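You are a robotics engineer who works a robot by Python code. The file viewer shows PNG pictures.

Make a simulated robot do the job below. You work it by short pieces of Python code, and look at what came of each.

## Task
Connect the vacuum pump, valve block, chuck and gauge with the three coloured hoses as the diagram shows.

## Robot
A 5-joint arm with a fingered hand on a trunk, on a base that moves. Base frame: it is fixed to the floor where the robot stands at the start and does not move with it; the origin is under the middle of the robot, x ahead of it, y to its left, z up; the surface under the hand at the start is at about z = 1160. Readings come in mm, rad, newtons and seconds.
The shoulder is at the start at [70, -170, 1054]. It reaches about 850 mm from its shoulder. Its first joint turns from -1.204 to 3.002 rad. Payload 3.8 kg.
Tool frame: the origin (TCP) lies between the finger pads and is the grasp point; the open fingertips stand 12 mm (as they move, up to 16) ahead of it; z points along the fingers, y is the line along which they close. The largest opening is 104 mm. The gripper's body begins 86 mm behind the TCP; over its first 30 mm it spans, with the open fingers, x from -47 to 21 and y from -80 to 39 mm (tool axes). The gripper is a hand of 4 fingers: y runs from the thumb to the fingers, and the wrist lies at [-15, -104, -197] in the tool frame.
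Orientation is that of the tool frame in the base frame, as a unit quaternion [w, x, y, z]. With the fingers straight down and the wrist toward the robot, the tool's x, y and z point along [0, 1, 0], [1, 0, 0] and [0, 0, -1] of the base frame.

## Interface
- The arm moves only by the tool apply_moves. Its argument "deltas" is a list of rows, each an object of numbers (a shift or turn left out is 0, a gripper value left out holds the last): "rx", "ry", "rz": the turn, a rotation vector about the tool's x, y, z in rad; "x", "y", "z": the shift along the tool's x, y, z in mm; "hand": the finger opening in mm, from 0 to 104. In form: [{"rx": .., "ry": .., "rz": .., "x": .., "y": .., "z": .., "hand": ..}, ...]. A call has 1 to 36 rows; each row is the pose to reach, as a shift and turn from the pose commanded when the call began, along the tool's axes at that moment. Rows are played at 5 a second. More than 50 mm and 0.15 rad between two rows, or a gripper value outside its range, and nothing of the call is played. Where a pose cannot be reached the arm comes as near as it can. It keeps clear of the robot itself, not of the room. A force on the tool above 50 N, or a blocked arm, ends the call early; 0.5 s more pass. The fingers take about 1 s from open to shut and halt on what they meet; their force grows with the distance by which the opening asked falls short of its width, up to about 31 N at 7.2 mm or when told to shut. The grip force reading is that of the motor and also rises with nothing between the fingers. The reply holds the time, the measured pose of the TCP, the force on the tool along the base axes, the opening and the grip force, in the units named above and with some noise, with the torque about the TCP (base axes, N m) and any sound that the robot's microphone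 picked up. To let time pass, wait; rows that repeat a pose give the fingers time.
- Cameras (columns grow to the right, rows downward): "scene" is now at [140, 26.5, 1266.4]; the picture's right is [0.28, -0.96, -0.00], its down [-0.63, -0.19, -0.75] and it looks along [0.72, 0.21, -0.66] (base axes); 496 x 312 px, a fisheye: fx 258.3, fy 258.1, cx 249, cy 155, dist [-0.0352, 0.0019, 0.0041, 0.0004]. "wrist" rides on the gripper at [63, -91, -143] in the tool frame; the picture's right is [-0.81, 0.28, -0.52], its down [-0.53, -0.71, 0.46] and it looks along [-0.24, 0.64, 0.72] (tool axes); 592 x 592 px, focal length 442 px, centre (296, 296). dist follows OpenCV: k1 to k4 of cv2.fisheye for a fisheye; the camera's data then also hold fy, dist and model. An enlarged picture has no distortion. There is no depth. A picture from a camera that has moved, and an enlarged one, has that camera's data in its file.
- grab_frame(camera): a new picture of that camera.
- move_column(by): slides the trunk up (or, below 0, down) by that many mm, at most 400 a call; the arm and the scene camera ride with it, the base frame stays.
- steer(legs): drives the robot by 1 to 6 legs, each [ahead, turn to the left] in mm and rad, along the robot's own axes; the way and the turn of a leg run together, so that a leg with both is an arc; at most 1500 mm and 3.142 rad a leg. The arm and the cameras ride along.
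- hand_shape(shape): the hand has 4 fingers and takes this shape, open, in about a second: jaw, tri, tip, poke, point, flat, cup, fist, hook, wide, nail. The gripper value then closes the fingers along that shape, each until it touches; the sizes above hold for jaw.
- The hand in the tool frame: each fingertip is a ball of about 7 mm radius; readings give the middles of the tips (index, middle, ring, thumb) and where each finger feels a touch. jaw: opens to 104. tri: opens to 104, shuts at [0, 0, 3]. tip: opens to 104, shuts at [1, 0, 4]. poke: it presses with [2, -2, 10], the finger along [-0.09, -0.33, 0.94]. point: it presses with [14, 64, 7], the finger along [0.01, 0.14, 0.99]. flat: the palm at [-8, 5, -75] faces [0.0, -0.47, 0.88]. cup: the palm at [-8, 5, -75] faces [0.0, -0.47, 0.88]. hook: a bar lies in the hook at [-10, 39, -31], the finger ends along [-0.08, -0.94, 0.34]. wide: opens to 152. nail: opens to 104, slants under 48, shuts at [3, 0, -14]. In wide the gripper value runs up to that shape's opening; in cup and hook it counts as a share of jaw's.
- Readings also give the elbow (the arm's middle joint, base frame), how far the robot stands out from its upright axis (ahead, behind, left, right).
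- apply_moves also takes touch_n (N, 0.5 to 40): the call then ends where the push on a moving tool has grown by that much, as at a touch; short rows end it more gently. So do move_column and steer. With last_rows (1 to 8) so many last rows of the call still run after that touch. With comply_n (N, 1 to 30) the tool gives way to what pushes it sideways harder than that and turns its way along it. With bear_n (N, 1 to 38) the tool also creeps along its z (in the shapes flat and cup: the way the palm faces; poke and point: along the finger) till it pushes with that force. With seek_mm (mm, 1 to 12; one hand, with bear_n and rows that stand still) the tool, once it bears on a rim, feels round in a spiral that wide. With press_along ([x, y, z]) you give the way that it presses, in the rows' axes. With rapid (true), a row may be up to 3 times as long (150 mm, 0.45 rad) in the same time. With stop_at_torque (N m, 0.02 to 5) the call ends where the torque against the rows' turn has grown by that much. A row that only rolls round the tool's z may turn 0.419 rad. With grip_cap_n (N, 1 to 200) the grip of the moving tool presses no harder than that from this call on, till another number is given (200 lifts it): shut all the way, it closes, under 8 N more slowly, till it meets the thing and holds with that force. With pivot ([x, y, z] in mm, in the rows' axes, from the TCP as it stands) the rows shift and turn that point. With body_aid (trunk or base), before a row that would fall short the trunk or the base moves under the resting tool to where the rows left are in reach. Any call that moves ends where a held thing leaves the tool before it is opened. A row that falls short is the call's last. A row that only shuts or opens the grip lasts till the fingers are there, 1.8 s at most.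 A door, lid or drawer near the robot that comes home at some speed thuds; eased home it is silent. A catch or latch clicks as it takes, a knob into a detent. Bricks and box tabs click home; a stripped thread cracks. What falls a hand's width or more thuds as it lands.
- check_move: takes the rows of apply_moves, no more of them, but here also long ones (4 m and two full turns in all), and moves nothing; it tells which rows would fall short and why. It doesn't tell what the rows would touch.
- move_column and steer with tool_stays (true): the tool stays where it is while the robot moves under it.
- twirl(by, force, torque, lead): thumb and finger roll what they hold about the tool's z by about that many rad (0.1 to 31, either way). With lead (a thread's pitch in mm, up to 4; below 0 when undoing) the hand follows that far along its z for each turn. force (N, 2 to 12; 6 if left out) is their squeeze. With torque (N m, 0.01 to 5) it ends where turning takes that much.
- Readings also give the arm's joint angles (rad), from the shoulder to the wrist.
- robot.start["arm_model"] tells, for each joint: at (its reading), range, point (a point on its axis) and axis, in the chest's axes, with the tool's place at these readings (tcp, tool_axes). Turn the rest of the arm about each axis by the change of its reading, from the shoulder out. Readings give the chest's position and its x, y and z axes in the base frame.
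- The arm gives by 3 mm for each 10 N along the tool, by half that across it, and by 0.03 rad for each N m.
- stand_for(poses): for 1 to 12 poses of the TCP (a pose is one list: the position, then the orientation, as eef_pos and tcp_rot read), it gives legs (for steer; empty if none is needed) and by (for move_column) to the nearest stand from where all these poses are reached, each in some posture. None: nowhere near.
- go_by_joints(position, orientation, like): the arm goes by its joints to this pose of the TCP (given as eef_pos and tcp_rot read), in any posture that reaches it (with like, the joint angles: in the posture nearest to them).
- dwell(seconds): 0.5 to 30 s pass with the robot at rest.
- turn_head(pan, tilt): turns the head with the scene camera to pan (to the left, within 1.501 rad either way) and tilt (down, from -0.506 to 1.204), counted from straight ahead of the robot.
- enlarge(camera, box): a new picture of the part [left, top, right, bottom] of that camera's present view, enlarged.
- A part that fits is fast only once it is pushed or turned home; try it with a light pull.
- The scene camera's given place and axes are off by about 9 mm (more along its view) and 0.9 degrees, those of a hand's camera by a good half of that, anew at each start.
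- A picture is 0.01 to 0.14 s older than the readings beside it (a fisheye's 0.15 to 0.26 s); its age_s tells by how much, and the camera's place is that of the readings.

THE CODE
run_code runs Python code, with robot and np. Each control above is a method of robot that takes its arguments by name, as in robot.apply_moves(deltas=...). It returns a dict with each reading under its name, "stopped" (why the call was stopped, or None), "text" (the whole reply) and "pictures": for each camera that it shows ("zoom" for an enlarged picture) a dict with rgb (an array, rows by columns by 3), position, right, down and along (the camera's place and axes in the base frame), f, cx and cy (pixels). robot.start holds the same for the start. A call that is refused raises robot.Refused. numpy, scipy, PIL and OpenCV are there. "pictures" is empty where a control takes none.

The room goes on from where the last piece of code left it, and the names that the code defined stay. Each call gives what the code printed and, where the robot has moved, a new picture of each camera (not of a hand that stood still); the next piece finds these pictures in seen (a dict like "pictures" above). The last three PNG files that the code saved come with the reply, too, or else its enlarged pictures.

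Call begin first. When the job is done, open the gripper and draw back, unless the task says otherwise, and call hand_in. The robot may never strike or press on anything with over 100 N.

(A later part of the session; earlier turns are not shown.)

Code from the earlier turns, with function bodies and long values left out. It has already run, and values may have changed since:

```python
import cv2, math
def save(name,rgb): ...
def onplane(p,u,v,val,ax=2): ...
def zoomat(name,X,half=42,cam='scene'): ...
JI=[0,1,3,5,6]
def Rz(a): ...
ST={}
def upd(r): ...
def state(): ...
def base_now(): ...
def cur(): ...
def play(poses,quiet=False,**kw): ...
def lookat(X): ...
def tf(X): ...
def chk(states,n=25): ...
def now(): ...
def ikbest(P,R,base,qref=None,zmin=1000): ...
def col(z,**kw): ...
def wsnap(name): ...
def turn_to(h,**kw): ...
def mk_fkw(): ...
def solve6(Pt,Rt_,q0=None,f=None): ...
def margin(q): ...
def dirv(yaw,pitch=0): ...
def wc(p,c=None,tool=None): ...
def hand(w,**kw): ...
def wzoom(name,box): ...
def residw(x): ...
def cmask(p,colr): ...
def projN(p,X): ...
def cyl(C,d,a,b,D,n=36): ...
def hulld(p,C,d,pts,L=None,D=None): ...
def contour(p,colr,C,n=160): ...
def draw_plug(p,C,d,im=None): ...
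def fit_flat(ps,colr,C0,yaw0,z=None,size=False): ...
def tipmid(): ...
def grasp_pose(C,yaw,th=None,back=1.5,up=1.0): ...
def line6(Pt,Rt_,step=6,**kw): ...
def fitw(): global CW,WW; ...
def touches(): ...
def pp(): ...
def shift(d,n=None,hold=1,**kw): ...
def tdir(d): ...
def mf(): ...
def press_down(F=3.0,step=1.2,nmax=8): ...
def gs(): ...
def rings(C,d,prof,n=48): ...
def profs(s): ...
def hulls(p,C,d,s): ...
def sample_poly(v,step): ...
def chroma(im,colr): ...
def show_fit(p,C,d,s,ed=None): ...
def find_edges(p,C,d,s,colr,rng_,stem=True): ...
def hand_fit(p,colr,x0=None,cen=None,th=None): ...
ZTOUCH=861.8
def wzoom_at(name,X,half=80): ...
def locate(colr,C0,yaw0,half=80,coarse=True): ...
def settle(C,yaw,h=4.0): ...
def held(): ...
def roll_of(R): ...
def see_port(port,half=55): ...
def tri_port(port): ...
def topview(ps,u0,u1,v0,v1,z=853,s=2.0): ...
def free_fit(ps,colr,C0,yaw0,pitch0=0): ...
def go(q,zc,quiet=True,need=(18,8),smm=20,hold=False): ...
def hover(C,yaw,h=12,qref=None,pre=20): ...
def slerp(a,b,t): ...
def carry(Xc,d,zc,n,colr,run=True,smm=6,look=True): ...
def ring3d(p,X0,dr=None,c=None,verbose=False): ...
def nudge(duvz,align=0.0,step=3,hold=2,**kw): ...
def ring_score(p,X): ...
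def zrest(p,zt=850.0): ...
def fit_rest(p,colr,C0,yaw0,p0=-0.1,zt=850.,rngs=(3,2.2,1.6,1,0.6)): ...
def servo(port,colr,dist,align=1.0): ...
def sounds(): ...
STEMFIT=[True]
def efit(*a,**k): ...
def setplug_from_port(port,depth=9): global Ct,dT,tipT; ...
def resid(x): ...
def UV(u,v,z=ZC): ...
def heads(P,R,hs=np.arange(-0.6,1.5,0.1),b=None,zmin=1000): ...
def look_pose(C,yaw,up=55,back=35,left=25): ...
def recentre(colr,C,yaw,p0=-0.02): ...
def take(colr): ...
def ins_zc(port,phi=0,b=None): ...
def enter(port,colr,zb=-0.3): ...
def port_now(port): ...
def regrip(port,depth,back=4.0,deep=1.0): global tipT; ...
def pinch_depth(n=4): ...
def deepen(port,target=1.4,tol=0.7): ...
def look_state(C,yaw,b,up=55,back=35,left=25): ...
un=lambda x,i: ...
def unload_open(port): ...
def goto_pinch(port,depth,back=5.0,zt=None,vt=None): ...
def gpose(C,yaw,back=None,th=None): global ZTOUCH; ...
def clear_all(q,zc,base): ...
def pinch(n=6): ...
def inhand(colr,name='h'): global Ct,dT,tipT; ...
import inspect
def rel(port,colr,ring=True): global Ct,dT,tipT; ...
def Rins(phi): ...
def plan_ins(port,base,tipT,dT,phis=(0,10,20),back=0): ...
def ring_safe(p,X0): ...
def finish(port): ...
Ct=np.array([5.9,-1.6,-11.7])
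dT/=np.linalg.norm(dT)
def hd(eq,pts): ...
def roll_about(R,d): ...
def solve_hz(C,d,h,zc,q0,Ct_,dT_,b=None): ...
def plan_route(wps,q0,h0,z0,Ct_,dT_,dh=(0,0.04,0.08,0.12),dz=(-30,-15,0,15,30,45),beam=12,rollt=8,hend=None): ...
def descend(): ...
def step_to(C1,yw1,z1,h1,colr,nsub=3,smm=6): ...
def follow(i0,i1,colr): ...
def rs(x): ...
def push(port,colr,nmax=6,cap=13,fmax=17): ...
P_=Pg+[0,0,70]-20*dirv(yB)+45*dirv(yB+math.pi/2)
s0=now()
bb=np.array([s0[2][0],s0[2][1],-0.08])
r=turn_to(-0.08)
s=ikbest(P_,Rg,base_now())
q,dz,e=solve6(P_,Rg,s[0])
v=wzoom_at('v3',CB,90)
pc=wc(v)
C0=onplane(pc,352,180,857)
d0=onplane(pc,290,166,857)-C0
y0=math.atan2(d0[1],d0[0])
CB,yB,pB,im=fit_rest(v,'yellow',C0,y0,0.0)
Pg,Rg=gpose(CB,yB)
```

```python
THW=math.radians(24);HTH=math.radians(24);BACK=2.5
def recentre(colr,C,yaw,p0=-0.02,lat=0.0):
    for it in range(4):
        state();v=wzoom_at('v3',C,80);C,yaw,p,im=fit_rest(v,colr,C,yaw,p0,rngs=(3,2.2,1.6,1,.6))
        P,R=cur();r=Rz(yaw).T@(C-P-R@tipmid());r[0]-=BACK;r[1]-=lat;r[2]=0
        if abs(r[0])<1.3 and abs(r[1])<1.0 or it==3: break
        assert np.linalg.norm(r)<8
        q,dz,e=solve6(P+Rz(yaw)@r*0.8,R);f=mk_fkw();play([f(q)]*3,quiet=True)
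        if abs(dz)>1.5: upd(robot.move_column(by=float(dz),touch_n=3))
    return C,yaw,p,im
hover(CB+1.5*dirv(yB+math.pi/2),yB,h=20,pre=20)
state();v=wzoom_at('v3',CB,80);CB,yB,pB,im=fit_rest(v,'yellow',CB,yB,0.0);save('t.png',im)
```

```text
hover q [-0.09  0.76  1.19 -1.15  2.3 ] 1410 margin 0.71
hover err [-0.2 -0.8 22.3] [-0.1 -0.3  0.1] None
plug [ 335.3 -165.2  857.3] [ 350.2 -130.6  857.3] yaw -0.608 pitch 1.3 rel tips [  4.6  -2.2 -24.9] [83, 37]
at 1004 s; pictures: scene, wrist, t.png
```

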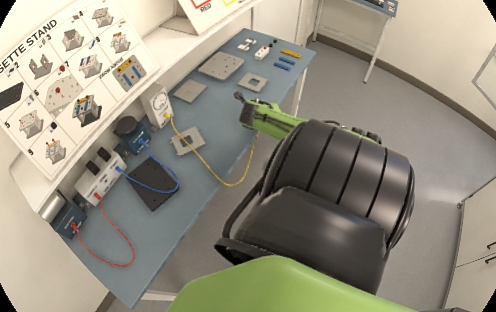

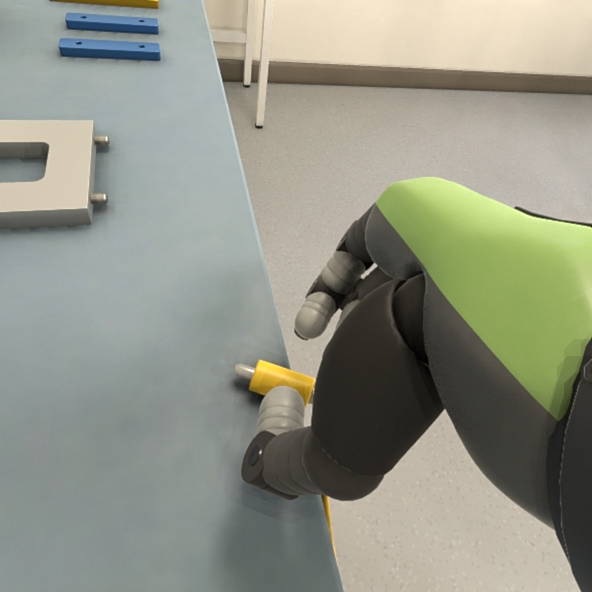

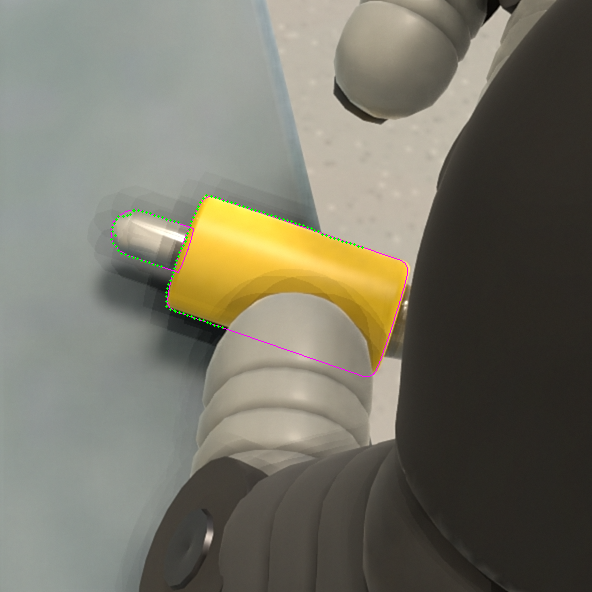

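```python
upd(robot.move_column(by=-9,touch_n=3))
CB,yB,pB,im=recentre('yellow',CB,yB,0.02,lat=-1.5)
P,R=cur();upd(robot.move_column(by=float(861.5-(P+R@tipmid())[2]),touch_n=2));state();print(ST['stopped'],touches(),mf())
CB,yB,pB,im2=fit_rest(wzoom_at('v3',CB,80),'yellow',CB,yB,0.02);save('t.png',np.hstack([im,im2]))
P,R=cur();print('tip z',[(P+R@np.array(t))[2].round(1) for t in ST['fingertips']],P[2],ZTOUCH)
```

```text
plug [ 335.8 -164.5  857.3] [ 350.7 -129.8  857.3] yaw -0.604 pitch 1.5 rel tips [  4.5  -2.6 -16.1] [85, 37]
plug [ 334.8 -165.1  857.3] [ 349.7 -130.5  857.3] yaw -0.603 pitch 1.7 rel tips [  3.6  -1.8 -16. ] [85, 37]
None [] [-0.28 -0.37  0.5 ]
plug [ 335.4 -164.5  857.3] [ 350.3 -129.8  857.3] yaw -0.604 pitch 1.3 rel tips [ 2.8 -1.5 -5. ] [93, 37]
tip z [np.float64(861.2), np.float64(887.3), np.float64(888.8), np.float64(863.3)] 848.0 845.696890306852
at 1008 s; pictures: scene, wrist, t.png
```

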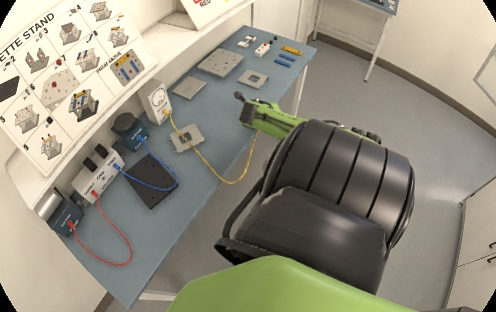

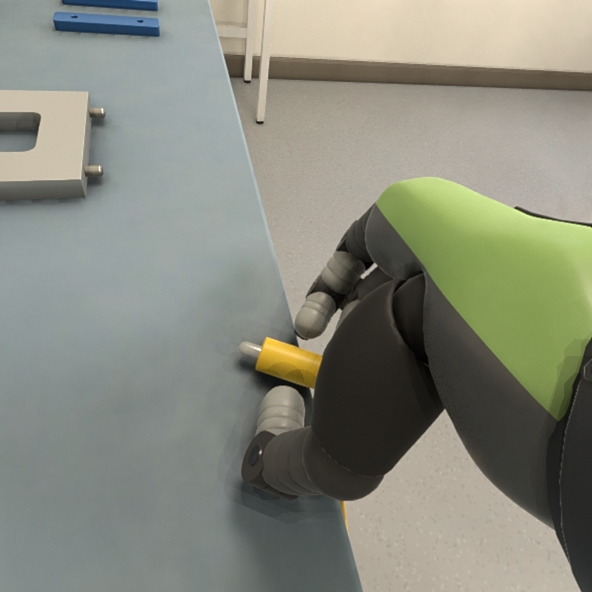

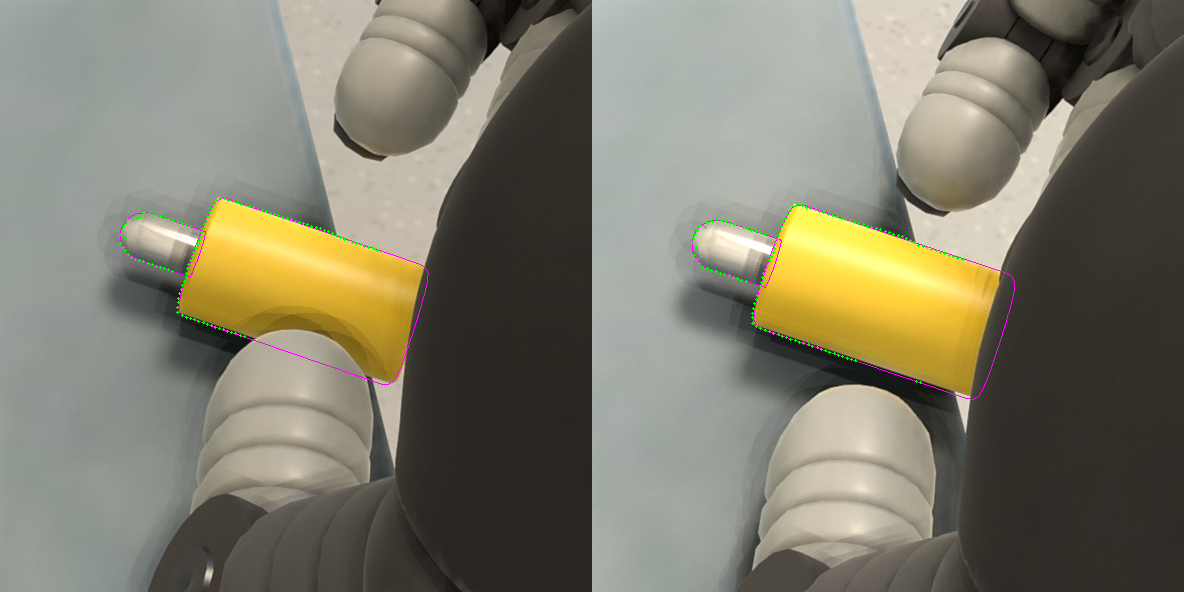

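```python
for i in range(5):
    z_=cur()[0][2]
    if z_<844.6 or touches(): break
    upd(robot.move_column(by=-1.3));state();print(ST['eef_pos'],touches(),mf())
im0=wzoom('v4',[190,280,350,440])['rgb']
upd(robot.apply_moves(deltas=[{'hand':0}]*3,grip_cap_n=7));state();gs()
im1=wzoom('v4',[190,280,350,440])['rgb']
save('t.png',np.hstack([im0,im1]))
```

```text
[336.4, -164.8, 845.6] [] [-0.16  0.24  0.04]
[337.2, -164.2, 843.7] [] [-0.06 -0.25  0.29]
w 9.3 F 6.8 [4.5, 10.8, -14.1] [2.9, -12.8, -16.3] ['touch: [[3.3, 6.5, -13.4], -, -, [3.1, -7.7, -14.1]]'] None
at 1013 s; pictures: scene, wrist, t.png
```

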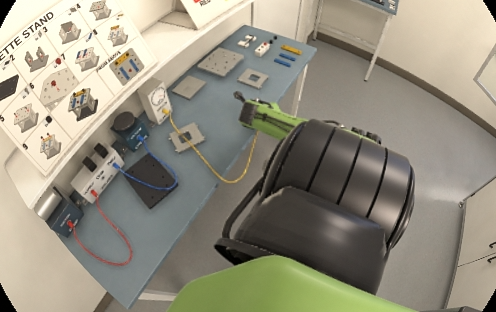

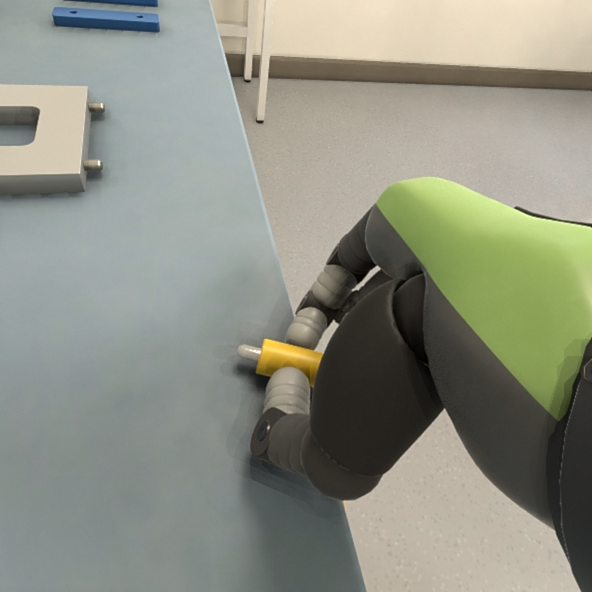

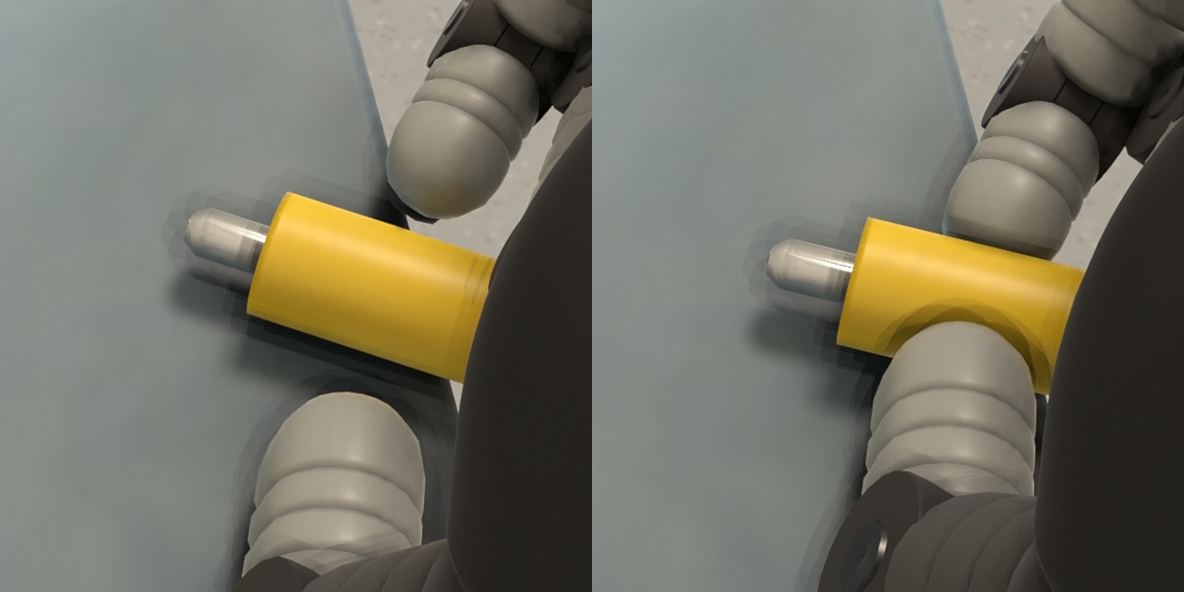

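```python
upd(robot.move_column(by=10,touch_n=20));held()
upd(robot.apply_moves(deltas=[{'hand':0}]*2,grip_cap_n=11));gs()
upd(robot.move_column(by=35,touch_n=20));held()
im1=inhand('yellow');print(mf(),ST['eef_pos'],ST['chest position']);save('t.png',im1)
lookat(UV(420,60,850));z_=zoomat('y',UV(420,60,850),75);save('t2.png',z_['rgb'])
```

```text
w 9.3 F 6.9 [4.5, 10.8, -14.1] [2.9, -12.8, -16.3] ['touch: [[3.2, 6.3, -13.9], -, -, [2.6, -8.3, -13.9]]'] None
w 7.8 F 11.6 [3.2, 10.4, -14.0] [3.4, -13.2, -15.1] ['touch: [[2.8, 6.2, -14.3], -, -, [2.4, -8.8, -13.0]]'] None
w 7.6 F 10.7 [4.4, 9.8, -14.6] [1.3, -12.7, -15.0] ['touch: [[3.5, 4.4, -13.4], -, -, [3.0, -7.5, -13.8]]'] None
C [  2.96  -1.56 -12.49] ahead of pinch 0.3 yaw 6.0 pitch 0.7 sd [0.5 0.7] tip [23.3  -3.89 -3.73]
[0.32 0.11 0.11] [336.1, -165.0, 890.2] [39.9, 493.2, 1430.9]
at 1020 s; pictures: scene, wrist, t.png, t2.png
```

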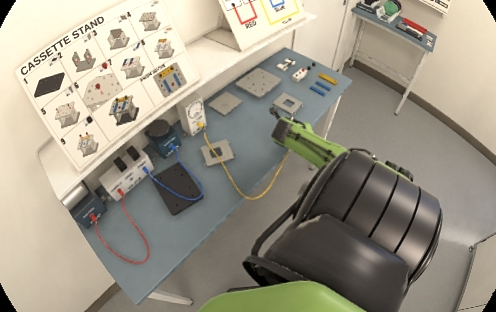

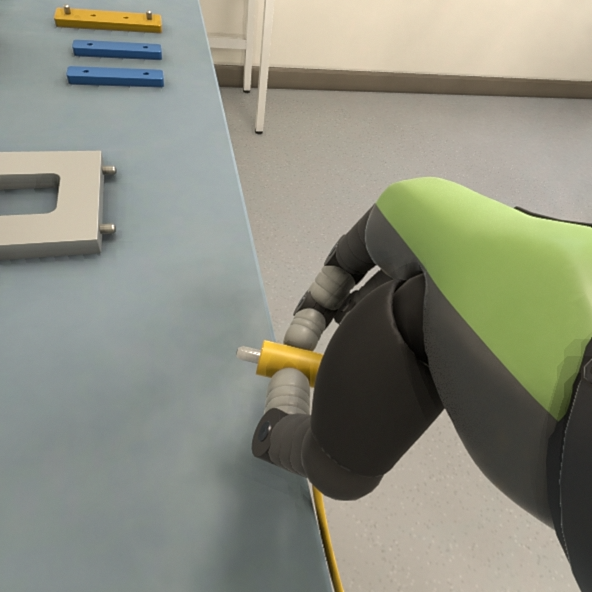

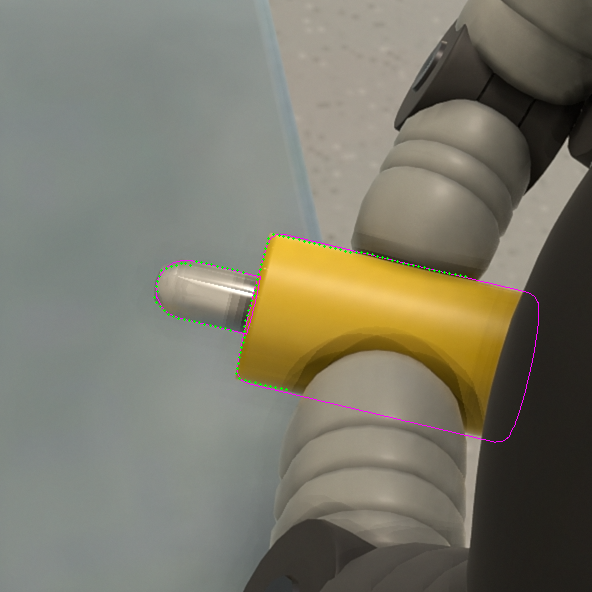

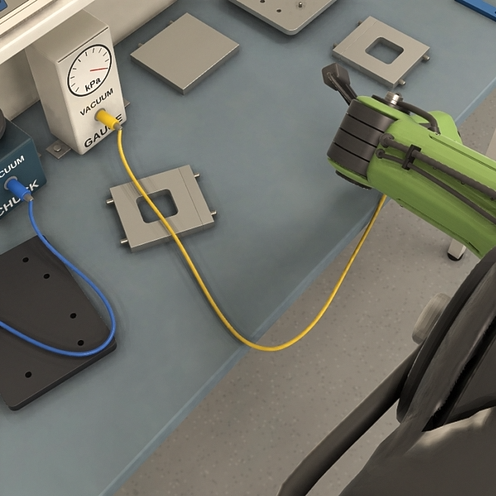

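```python
def plan_route(wps,q0,h0,z0,Ct_,dT_,dh=(0,0.04,0.08,0.12),dz=(-30,-15,0,15,30,45),beam=12,rollt=8,hend=None):
    B=[(0,[(np.array(q0),z0,h0,0,None)])]
    for k,(C,yw) in enumerate(wps):
        N={};yw=np.atleast_1d(yw)
        for cost,path in B:
            q,z,h=path[-1][:3]
            for a in dh:
                for c in dz:
                    if z+c>1468: continue
                    qq,e,rl,bb=solve_hz(C,dirv(*yw),h+a,z+c,q,Ct_,dT_)
                    if e>0.1: continue
                    m=margin(qq);cl=clear_all(qq,z+c,bb)
                    if m<0.08 or cl[0]<15: continue
                    co=cost+((rl-rollt)/10)**2+(max(0,0.3-m)/0.08)**2+(max(0,35-cl[0])/10)**2+(np.abs(qq-q).max()/0.3)**2+(abs(a)>0)*0.15+(abs(c)>0)*0.05
                    key=(round(h+a,2),round(z+c))
                    if key not in N or co<N[key][0]: N[key]=(co,path+[(qq,z+c,h+a,rl,cl)])
        B=sorted(N.values(),key=lambda x:x[0])[:beam]
        if not B: print('fail at',k);return None
    for (q,z,h,rl,cl),(C,yw) in zip(B[0][1][1:],wps): print(tf(C).round(0),'yaw',yw,q[JI].round(2),round(z),'h %.2f roll %.0f'%(h,rl),cl)
    return B[0][1]
print(dirv(0,0.3))
wps=[(UV(*c[:3]),c[3:]) for c in [(365,-95,930,-0.55,0.04),(380,-45,960,-0.5,0.1),(390,10,985,-0.47,0.16),(398,70,1000,-0.44,0.2),(405,130,1002,-0.4,0.2),(420,190,992,-0.35,0.18),(445,245,975,-0.3,0.14),(480,295,955,-0.23,0.1),(520,340,938,-0.16,0.06),(555,372,924,-0.11,0.03),(585,387,910,-0.1,0.02),(616,387,895,-0.1,0.02)]]
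route=plan_route(wps,ST['joint angles'],base_now()[2],ST['chest position'][2],Ct,dT,dh=(0,0.04,0.08,0.12,0.16),dz=(-30,-15,0,15,30),rollt=8)
```

```text
[0.955 0.    0.296]
[365. -95. 930.] yaw (-0.55, 0.04) [-0.08  0.71  1.25 -1.21  2.35] 1461 h -0.08 roll 3 (113, 69, 'table', 'table')
[380. -45. 960.] yaw (-0.5, 0.1) [-0.16  0.72  1.51 -1.32  2.41] 1461 h -0.08 roll 6 (135, 99, 'shelf', 'table')
[390.  10. 985.] yaw (-0.47, 0.16) [-0.22  0.7   1.73 -1.4   2.47] 1461 h -0.08 roll 11 (137, 122, 'shelf', 'table')
[ 398.   70. 1000.] yaw (-0.44, 0.2) [-0.38  0.77  1.95 -1.54  2.68] 1446 h 0.04 roll 10 (136, 135, 'shelf', 'table')
[ 405.  130. 1002.] yaw (-0.4, 0.2) [-0.38  0.74  2.13 -1.7   2.68] 1416 h 0.08 roll 12 (134, 137, 'shelf', 'table')
[420. 190. 992.] yaw (-0.35, 0.18) [-0.38  0.67  2.17 -1.7   2.69] 1416 h 0.16 roll 16 (122, 126, 'shelf', 'table')
[445. 245. 975.] yaw (-0.3, 0.14) [-0.36  0.62  2.12 -1.73  2.7 ] 1416 h 0.28 roll 17 (95, 110, 'shelf', 'table')
[480. 295. 955.] yaw (-0.23, 0.1) [-0.35  0.6   1.98 -1.69  2.74] 1431 h 0.44 roll 15 (61, 92, 'shelf', 'table')
[520. 340. 938.] yaw (-0.16, 0.06) [-0.27  0.59  1.84 -1.7   2.7 ] 1431 h 0.56 roll 12 (37, 77, 'shelf', 'table')
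[555. 372. 924.] yaw (-0.11, 0.03) [-0.21  0.61  1.69 -1.71  2.69] 1431 h 0.68 roll 7 (43, 63, 'shelf', 'table')
[585. 387. 910.] yaw (-0.1, 0.02) [-0.11  0.6   1.59 -1.69  2.62] 1416 h 0.68 roll 8 (45, 49, 'shelf', 'table')
[616. 387. 895.] yaw (-0.1, 0.02) [-0.02  0.62  1.51 -1.69  2.57] 1386 h 0.68 roll 7 (43, 34, 'shelf', 'table')
at 1020 s; pictures: none, as the robot has not moved
```

```python
src=inspect.getsource(step_to).replace('dirv(yw1)','dirv(*np.atleast_1d(yw1))');exec(src)
im=follow(0,4,'yellow');lookat(UV(420,120,870));z_=zoomat('y',UV(420,120,870),80);save('t2.png',z_['rgb']);save('t.png',im)
```

```text
C [  3.59  -2.43 -12.83] ahead of pinch 0.5 yaw 4.8 pitch 0.5 sd [0.5 0.7] tip [23.93 -4.31 -3.96]
   at [365. -95. 931.] h -0.08 F [ 0.   0.3 -0.2] 10.8
C [  2.93  -1.69 -12.15] ahead of pinch 0.3 yaw 4.1 pitch 0.4 sd [0.5 0.8] tip [23.28 -3.3  -3.24]
   at [380. -45. 957.] h -0.08 F [-0.1 -0.3 -0.1] 11.2
C [  2.99  -1.72 -12.17] ahead of pinch 0.2 yaw 4.5 pitch 1.2 sd [0.5 0.7] tip [23.46 -3.45 -3.56]
   at [392.   9. 983.] h -0.08 F [ 0.3 -0.  -0.1] 11.1
C [  3.02  -1.88 -12.34] ahead of pinch -0.0 yaw 6.8 pitch 0.5 sd [0.5 0.7] tip [23.31 -4.51 -3.52]
   at [ 399.   71. 1001.] h 0.04 F [ 0.4  0.1 -0.2] 11.3
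at 1048 s; pictures: scene, wrist, t2.png, t.png
```

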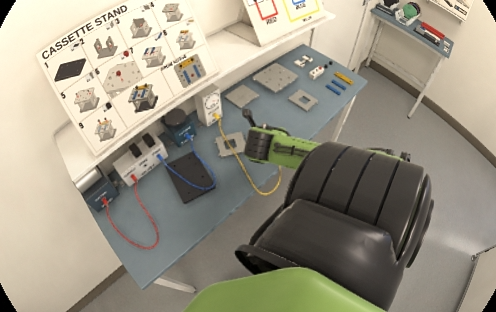

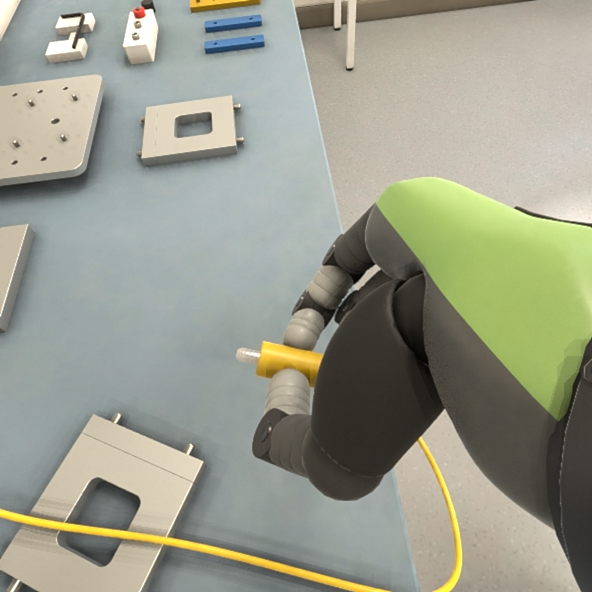

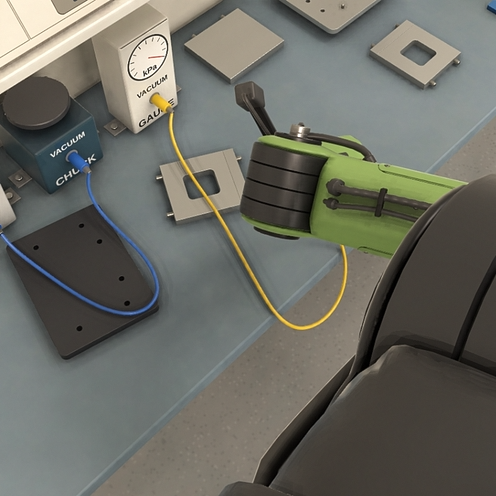

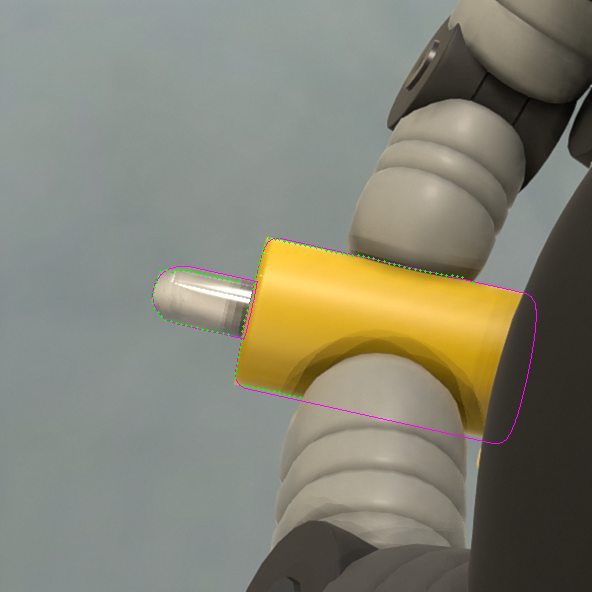

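```python
im=follow(4,7,'yellow');lookat(UV(420,160,870));z_=zoomat('y',UV(420,160,870),80);save('t2.png',z_['rgb'])
```

```text
C [  4.08  -1.86 -12.42] ahead of pinch 0.4 yaw 2.4 pitch 3.1 sd [0.4 0.7] tip [24.87 -2.78 -4.48]
   at [ 406.  130. 1003.] h 0.08 F [-0.1  0.2 -0.1] 11.1
C [  3.97  -2.27 -12.99] ahead of pinch 0.2 yaw 2.9 pitch 2.4 sd [0.4 0.6] tip [24.65 -3.38 -4.8 ]
   at [418. 190. 991.] h 0.16 F [-0.5 -0.3 -0.3] 11.0
C [  3.86  -2.25 -12.74] ahead of pinch 0.0 yaw 3.8 pitch 2.7 sd [0.4 0.6] tip [24.57 -3.72 -4.68]
   at [444. 245. 973.] h 0.28 F [0.1 0.2 0.3] 11.0
at 1075 s; pictures: scene, wrist, t2.png
```

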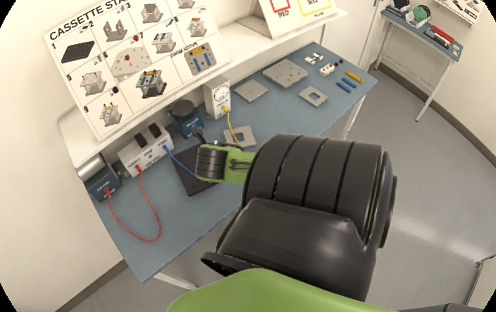

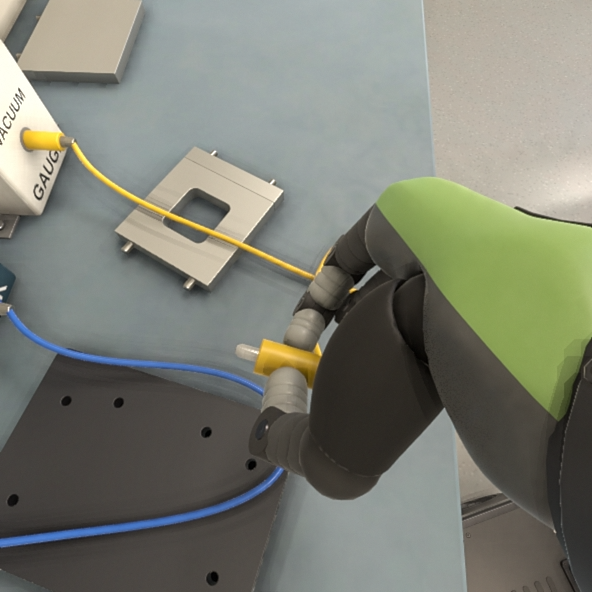

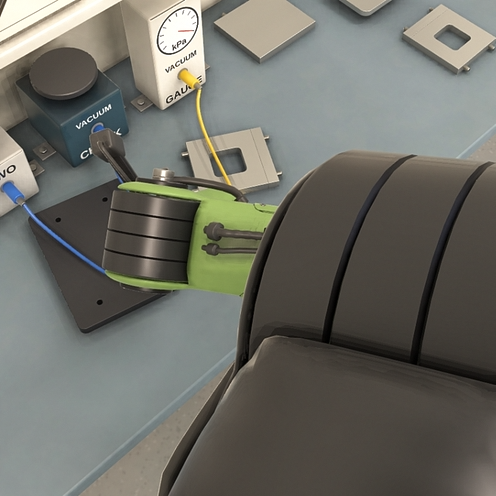

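```python
pw=wc(wsnap('w'))
for px in [(318,347),(318,272),(329,252),(355,290),(312,277)]:
    print(px,[tf(onplane(pw,*px,z)).round(0) for z in (970,940,900,855)])
print(tf(pw['position']))
save('t.png',wzoom('v',[270,220,400,380])['rgb'])
```

```text
(318, 347) [array([434., 236., 970.]), array([433., 226., 940.]), array([433., 212., 900.]), array([433., 197., 855.])]
(318, 272) [array([435., 201., 970.]), array([435., 185., 940.]), array([436., 163., 900.]), array([436., 139., 855.])]
(329, 252) [array([431., 191., 970.]), array([430., 173., 940.]), array([429., 148., 900.]), array([428., 121., 855.])]
(355, 290) [array([419., 209., 970.]), array([416., 194., 940.]), array([412., 174., 900.]), array([408., 152., 855.])]
(312, 277) [array([438., 204., 970.]), array([438., 188., 940.]), array([439., 167., 900.]), array([440., 143., 855.])]
[ 435.301  295.076 1141.658]
at 1075 s; pictures: t.png
```

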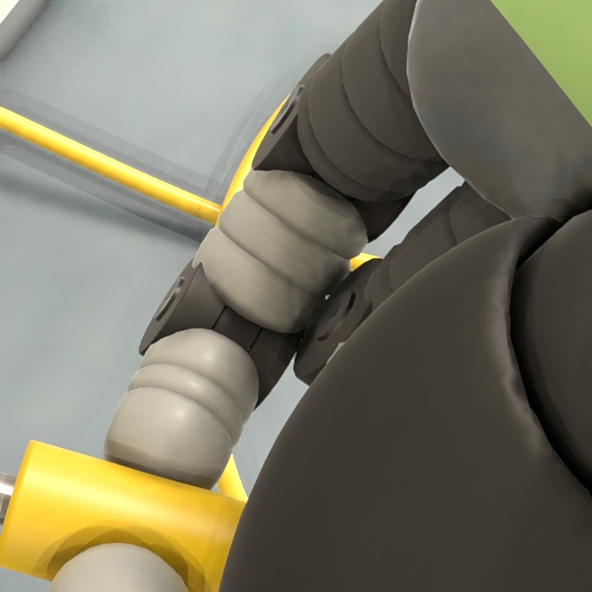

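```python
ims=[]
for k in (7,8):
    im=follow(k,k+1,'yellow');ims.append(wsnap('w')['rgb'])
save('t2.png',np.hstack(ims))
```

```text
C [  3.55  -2.1  -12.57] ahead of pinch 0.5 yaw 4.7 pitch 2.3 sd [0.4 0.6] tip [24.18 -3.93 -4.38]
   at [480. 295. 953.] h 0.44 F [-0.1  0.2 -0.3] 10.8
C [  3.82  -2.68 -12.48] ahead of pinch 1.7 yaw 0.5 pitch 1.5 sd [0.4 0.6] tip [24.4  -2.89 -3.96]
   at [521. 340. 938.] h 0.56 F [ 0.2  0.1 -0.5] 10.8
at 1093 s; pictures: scene, wrist, t2.png
```

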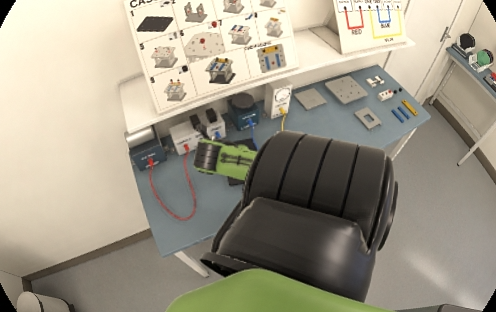

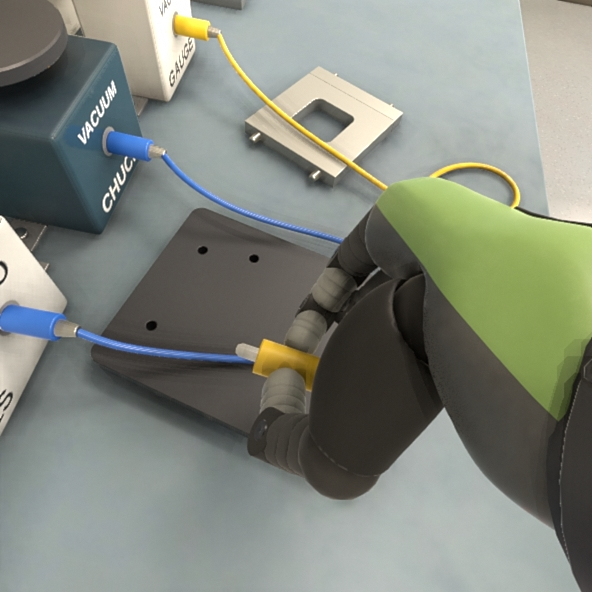

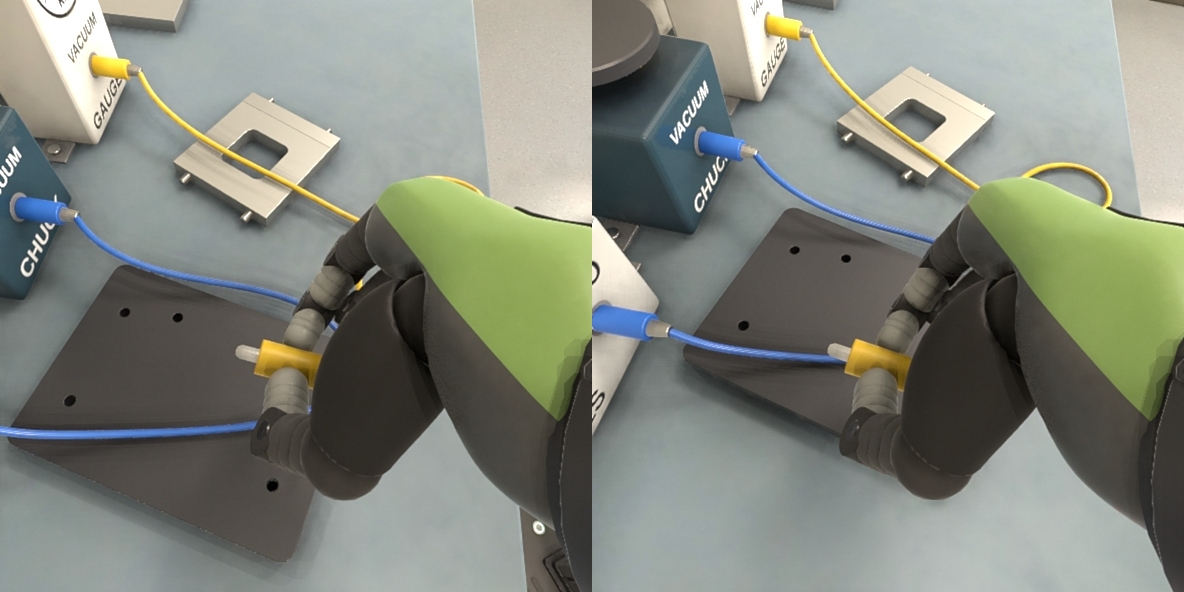

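```python
wps=[(UV(*c[:3]),c[3:]) for c in [(515,390,942,-0.12,0.06),(508,435,945,-0.06,0.06),(500,480,948,0.0,0.06),(495,520,950,0.05,0.06)]]
route=plan_route(wps,ST['joint angles'],base_now()[2],ST['chest position'][2],Ct,dT,dh=(0,0.04,0.08,0.12),dz=(-15,0,15),rollt=10)
ims=[]
for k in (0,1):
    im=follow(k,k+1,'yellow');ims.append(wsnap('w')['rgb'])
    if np.linalg.norm(mf())>1.2: break
save('t2.png',np.hstack(ims))
```

```text
[515. 390. 942.] yaw (-0.12, 0.06) [-0.33  0.59  1.92 -1.68  2.7 ] 1429 h 0.64 roll 13 (44, 80, 'shelf', 'table')
[508. 435. 945.] yaw (-0.06, 0.06) [-0.35  0.58  1.97 -1.7   2.73] 1429 h 0.72 roll 15 (49, 83, 'shelf', 'table')
[500. 480. 948.] yaw (0.0, 0.06) [-0.34  0.54  2.01 -1.69  2.72] 1429 h 0.76 roll 18 (55, 84, 'shelf', 'table')
[495. 520. 950.] yaw (0.05, 0.06) [-0.34  0.53  2.02 -1.71  2.75] 1429 h 0.84 roll 19 (60, 86, 'shelf', 'table')
C [  3.54  -2.45 -12.34] ahead of pinch 0.5 yaw 7.4 pitch 2.6 sd [0.4 0.6] tip [24.1  -5.32 -4.27]
   at [512. 388. 940.] h 0.64 F [ 0.  -0.1 -0.2] 11.0
C [  3.82  -2.46 -12.42] ahead of pinch 0.6 yaw 0.5 pitch 0.4 sd [0.5 0.7] tip [24.23 -2.65 -3.51]
   at [507. 435. 946.] h 0.72 F [ 0.3  0.1 -0.3] 11.2
at 1105 s; pictures: scene, wrist, t2.png
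```

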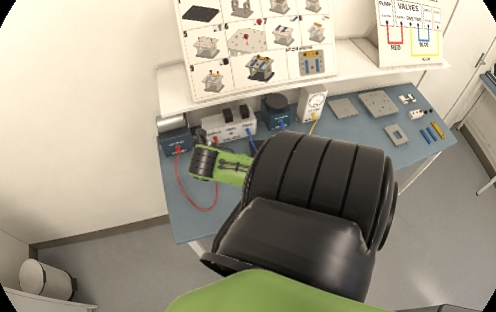

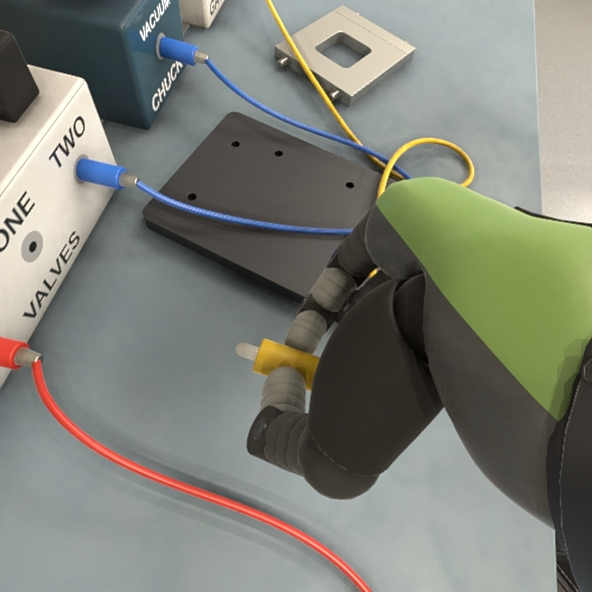

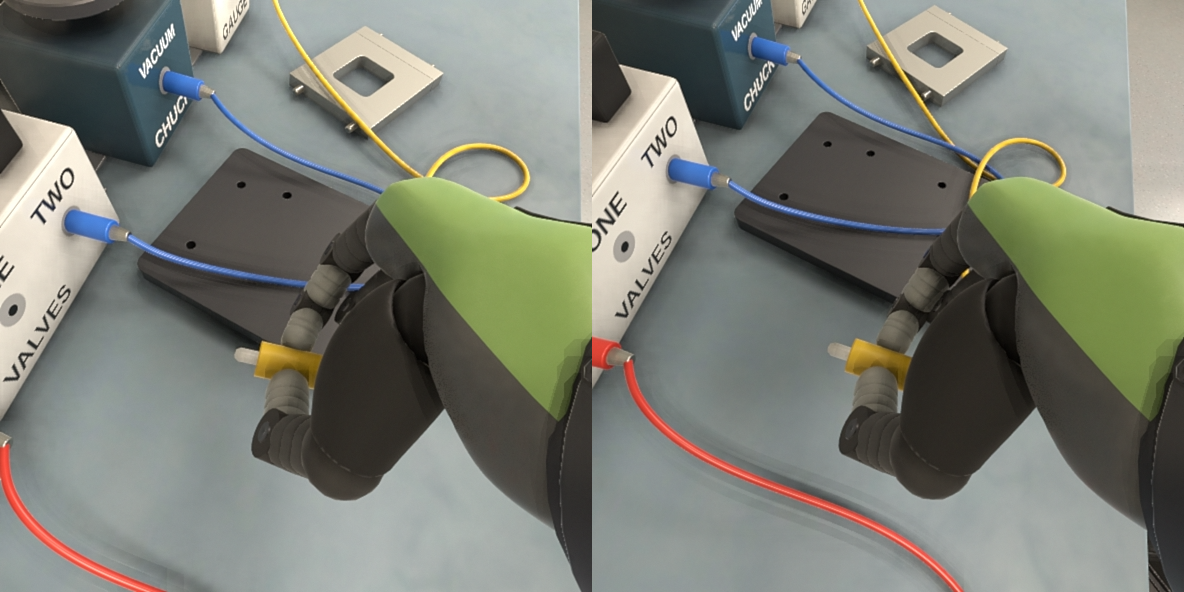

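```python
ims=[]
for k in (2,):
    im=follow(k,k+1,'yellow');ims.append(wzoom('v',[300,60,520,280])['rgb'])
save('t2.png',np.hstack(ims))
```

```text
C [  3.    -2.16 -12.38] ahead of pinch 0.3 yaw 5.8 pitch -0.1 sd [0.5 0.7] tip [23.22 -4.43 -3.33]
   at [499. 481. 948.] h 0.76 F [ 0.1  0.2 -0.2] 11.0
at 1112 s; pictures: scene, wrist, t2.png
```

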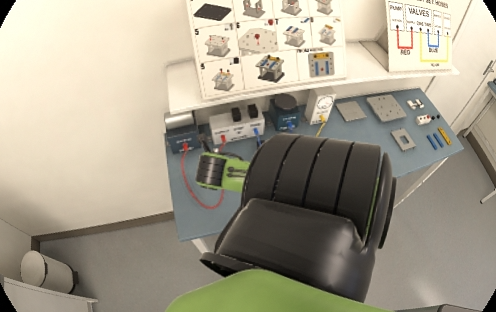

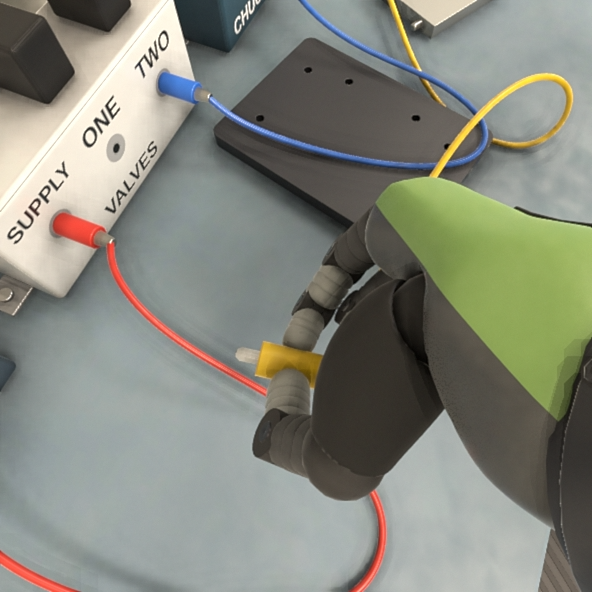

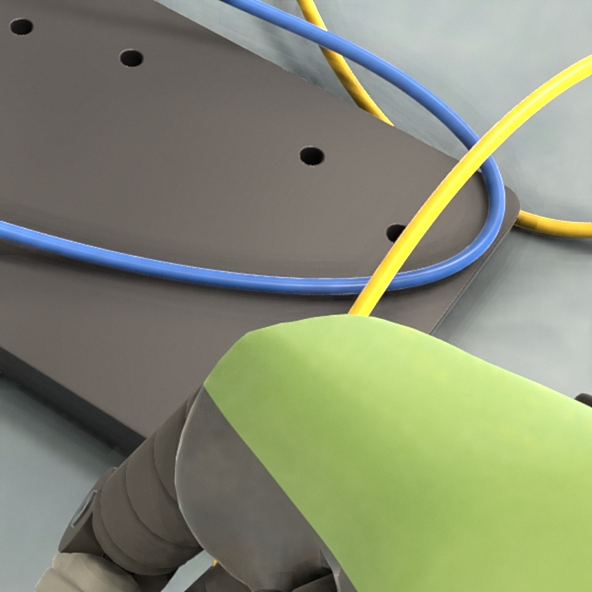

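```python
im=follow(3,4,'yellow')
```

```text
C [  3.6   -2.2  -12.23] ahead of pinch 0.3 yaw 4.2 pitch 2.3 sd [0.5 0.7] tip [24.24 -3.83 -4.02]
   at [494. 519. 950.] h 0.84 F [ 0.   0.3 -0.2] 11.0
at 1118 s; pictures: scene, wrist, 1667_zoom.png
```

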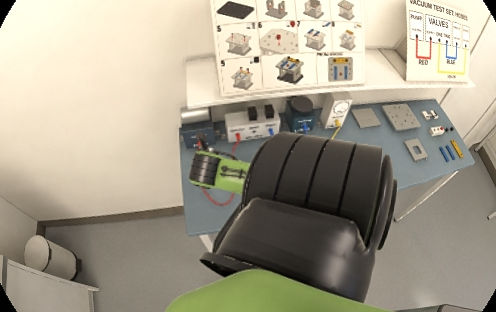

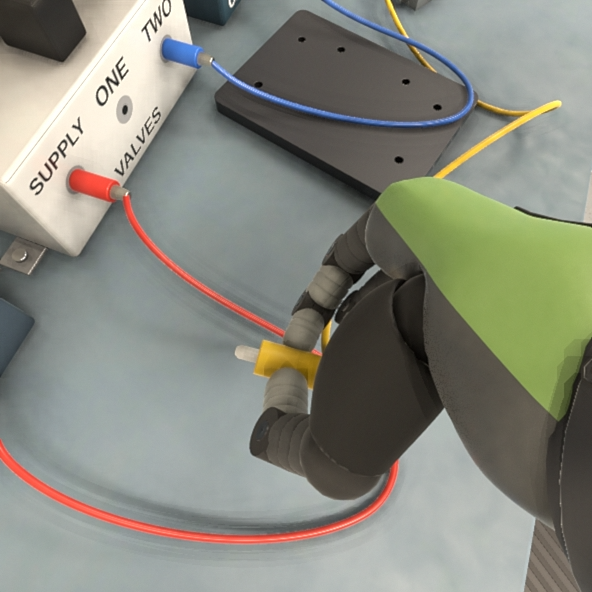

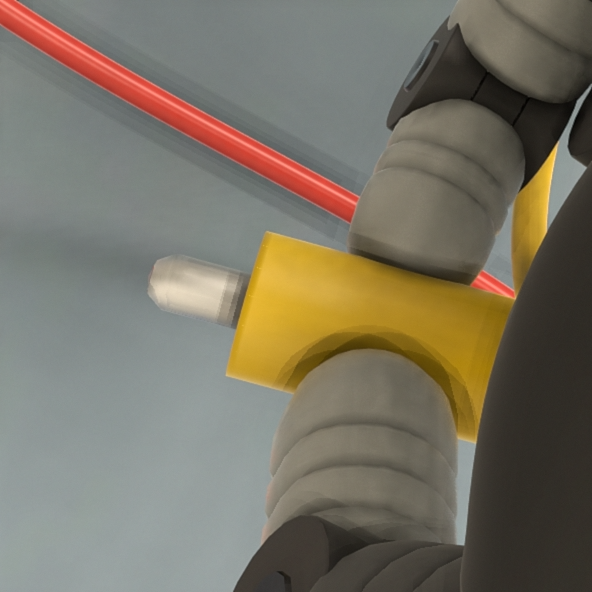

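```python
wps=[(UV(*c[:3]),c[3:]) for c in [(490,545,945,0.08,0.06),(487,568,940,0.1,0.06)]]
route=plan_route(wps,ST['joint angles'],base_now()[2],ST['chest position'][2],Ct,dT,dh=(0,0.04,0.08),dz=(-15,0,15),rollt=15)
im=follow(0,1,'yellow');a_=wsnap('w')['rgb']
if np.linalg.norm(mf())<0.9: im=follow(1,2,'yellow')
save('t.png',a_)
```

```text
[490. 545. 945.] yaw (0.08, 0.06) [-0.28  0.47  1.99 -1.74  2.72] 1429 h 0.84 roll 21 (59, 82, 'shelf', 'table')
[487. 568. 940.] yaw (0.1, 0.06) [-0.27  0.46  1.98 -1.73  2.74] 1429 h 0.88 roll 22 (65, 76, 'shelf', 'table')
C [  3.59  -2.31 -12.3 ] ahead of pinch 0.2 yaw 4.2 pitch 2.0 sd [0.5 0.7] tip [24.18 -3.94 -3.98]
   at [489. 546. 946.] h 0.84 F [-0.2 -0.1 -0.2] 11.3
C [  3.06  -2.11 -12.18] ahead of pinch -0.2 yaw 3.3 pitch 0.2 sd [0.4 0.6] tip [23.4  -3.38 -3.2 ]
   at [486. 566. 940.] h 0.88 F [-0.4 -0.4  0.3] 11.3
at 1126 s; pictures: scene, wrist, t.png
```

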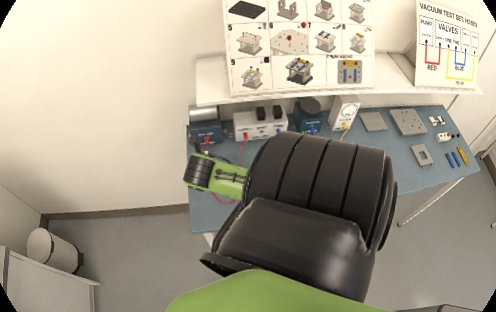

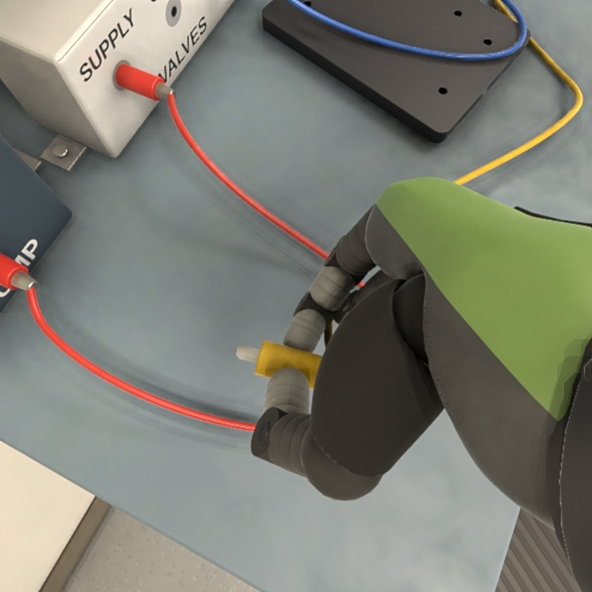

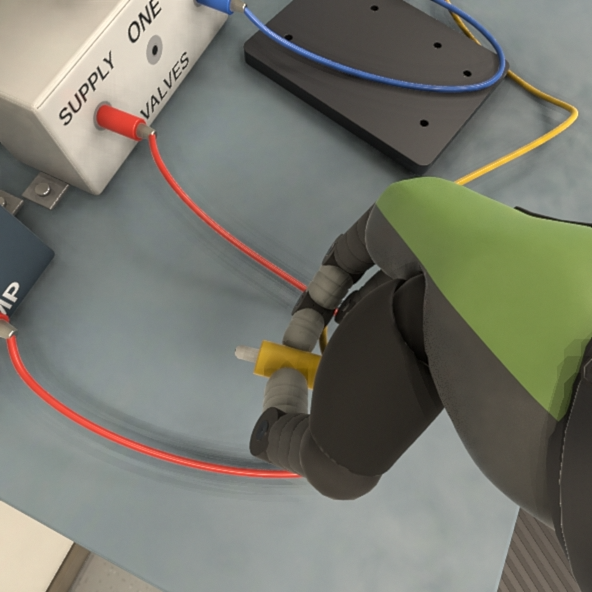

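```python
wps=[(UV(*c[:3]),c[3:]) for c in [(505,520,940,0.04,0.05),(525,475,935,-0.02,0.04),(545,432,926,-0.07,0.03),(568,398,915,-0.1,0.02),(592,387,903,-0.1,0.02),(615,387,895,-0.1,0.02)]]
route=plan_route(wps,ST['joint angles'],base_now()[2],ST['chest position'][2],Ct,dT,dh=(0,-0.04,-0.08),dz=(-30,-15,0,15),rollt=3)
im=follow(0,4,'yellow')
```

```text
[505. 520. 940.] yaw (0.04, 0.05) [-0.29  0.53  2.   -1.78  2.77] 1414 h 0.84 roll 18 (54, 77, 'shelf', 'table')
[525. 475. 935.] yaw (-0.02, 0.04) [-0.28  0.56  1.88 -1.74  2.76] 1429 h 0.80 roll 14 (41, 74, 'shelf', 'table')
[545. 432. 926.] yaw (-0.07, 0.03) [-0.25  0.59  1.78 -1.72  2.73] 1429 h 0.76 roll 10 (41, 65, 'shelf', 'table')
[568. 398. 915.] yaw (-0.1, 0.02) [-0.22  0.63  1.64 -1.69  2.71] 1429 h 0.76 roll 5 (55, 54, 'shelf', 'table')
[592. 387. 903.] yaw (-0.1, 0.02) [-0.18  0.66  1.56 -1.67  2.67] 1414 h 0.76 roll 3 (57, 42, 'shelf', 'table')
[615. 387. 895.] yaw (-0.1, 0.02) [-0.11  0.67  1.5  -1.66  2.63] 1399 h 0.76 roll 2 (50, 34, 'pump', 'table')
C [  3.31  -2.4  -12.06] ahead of pinch 0.8 yaw 2.5 pitch 1.1 sd [0.5 0.7] tip [23.81 -3.38 -3.41]
   at [504. 521. 939.] h 0.84 F [-0.2 -0.  -0.6] 11.1
C [  3.23  -2.27 -11.87] ahead of pinch 0.8 yaw 2.4 pitch 1.0 sd [0.5 0.7] tip [23.71 -3.2  -3.18]
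   at [525. 473. 933.] h 0.80 F [ 0.2 -0.1 -0.1] 11.3
C [  3.28  -2.35 -11.96] ahead of pinch 0.7 yaw 3.1 pitch 1.4 sd [0.5 0.7] tip [23.81 -3.54 -3.4 ]
   at [546. 432. 924.] h 0.76 F [ 0.2  0.1 -0.3] 11.3
C [  3.3   -2.31 -11.79] ahead of pinch 0.6 yaw 3.4 pitch 2.0 sd [0.4 0.7] tip [23.91 -3.62 -3.44]
   at [568. 399. 913.] h 0.76 F [-0.1  0.1  0.1] 11.6
at 1155 s; pictures: scene, wrist, 1711_zoom.png, 1721_zoom.png, 1726_zoom.png
```

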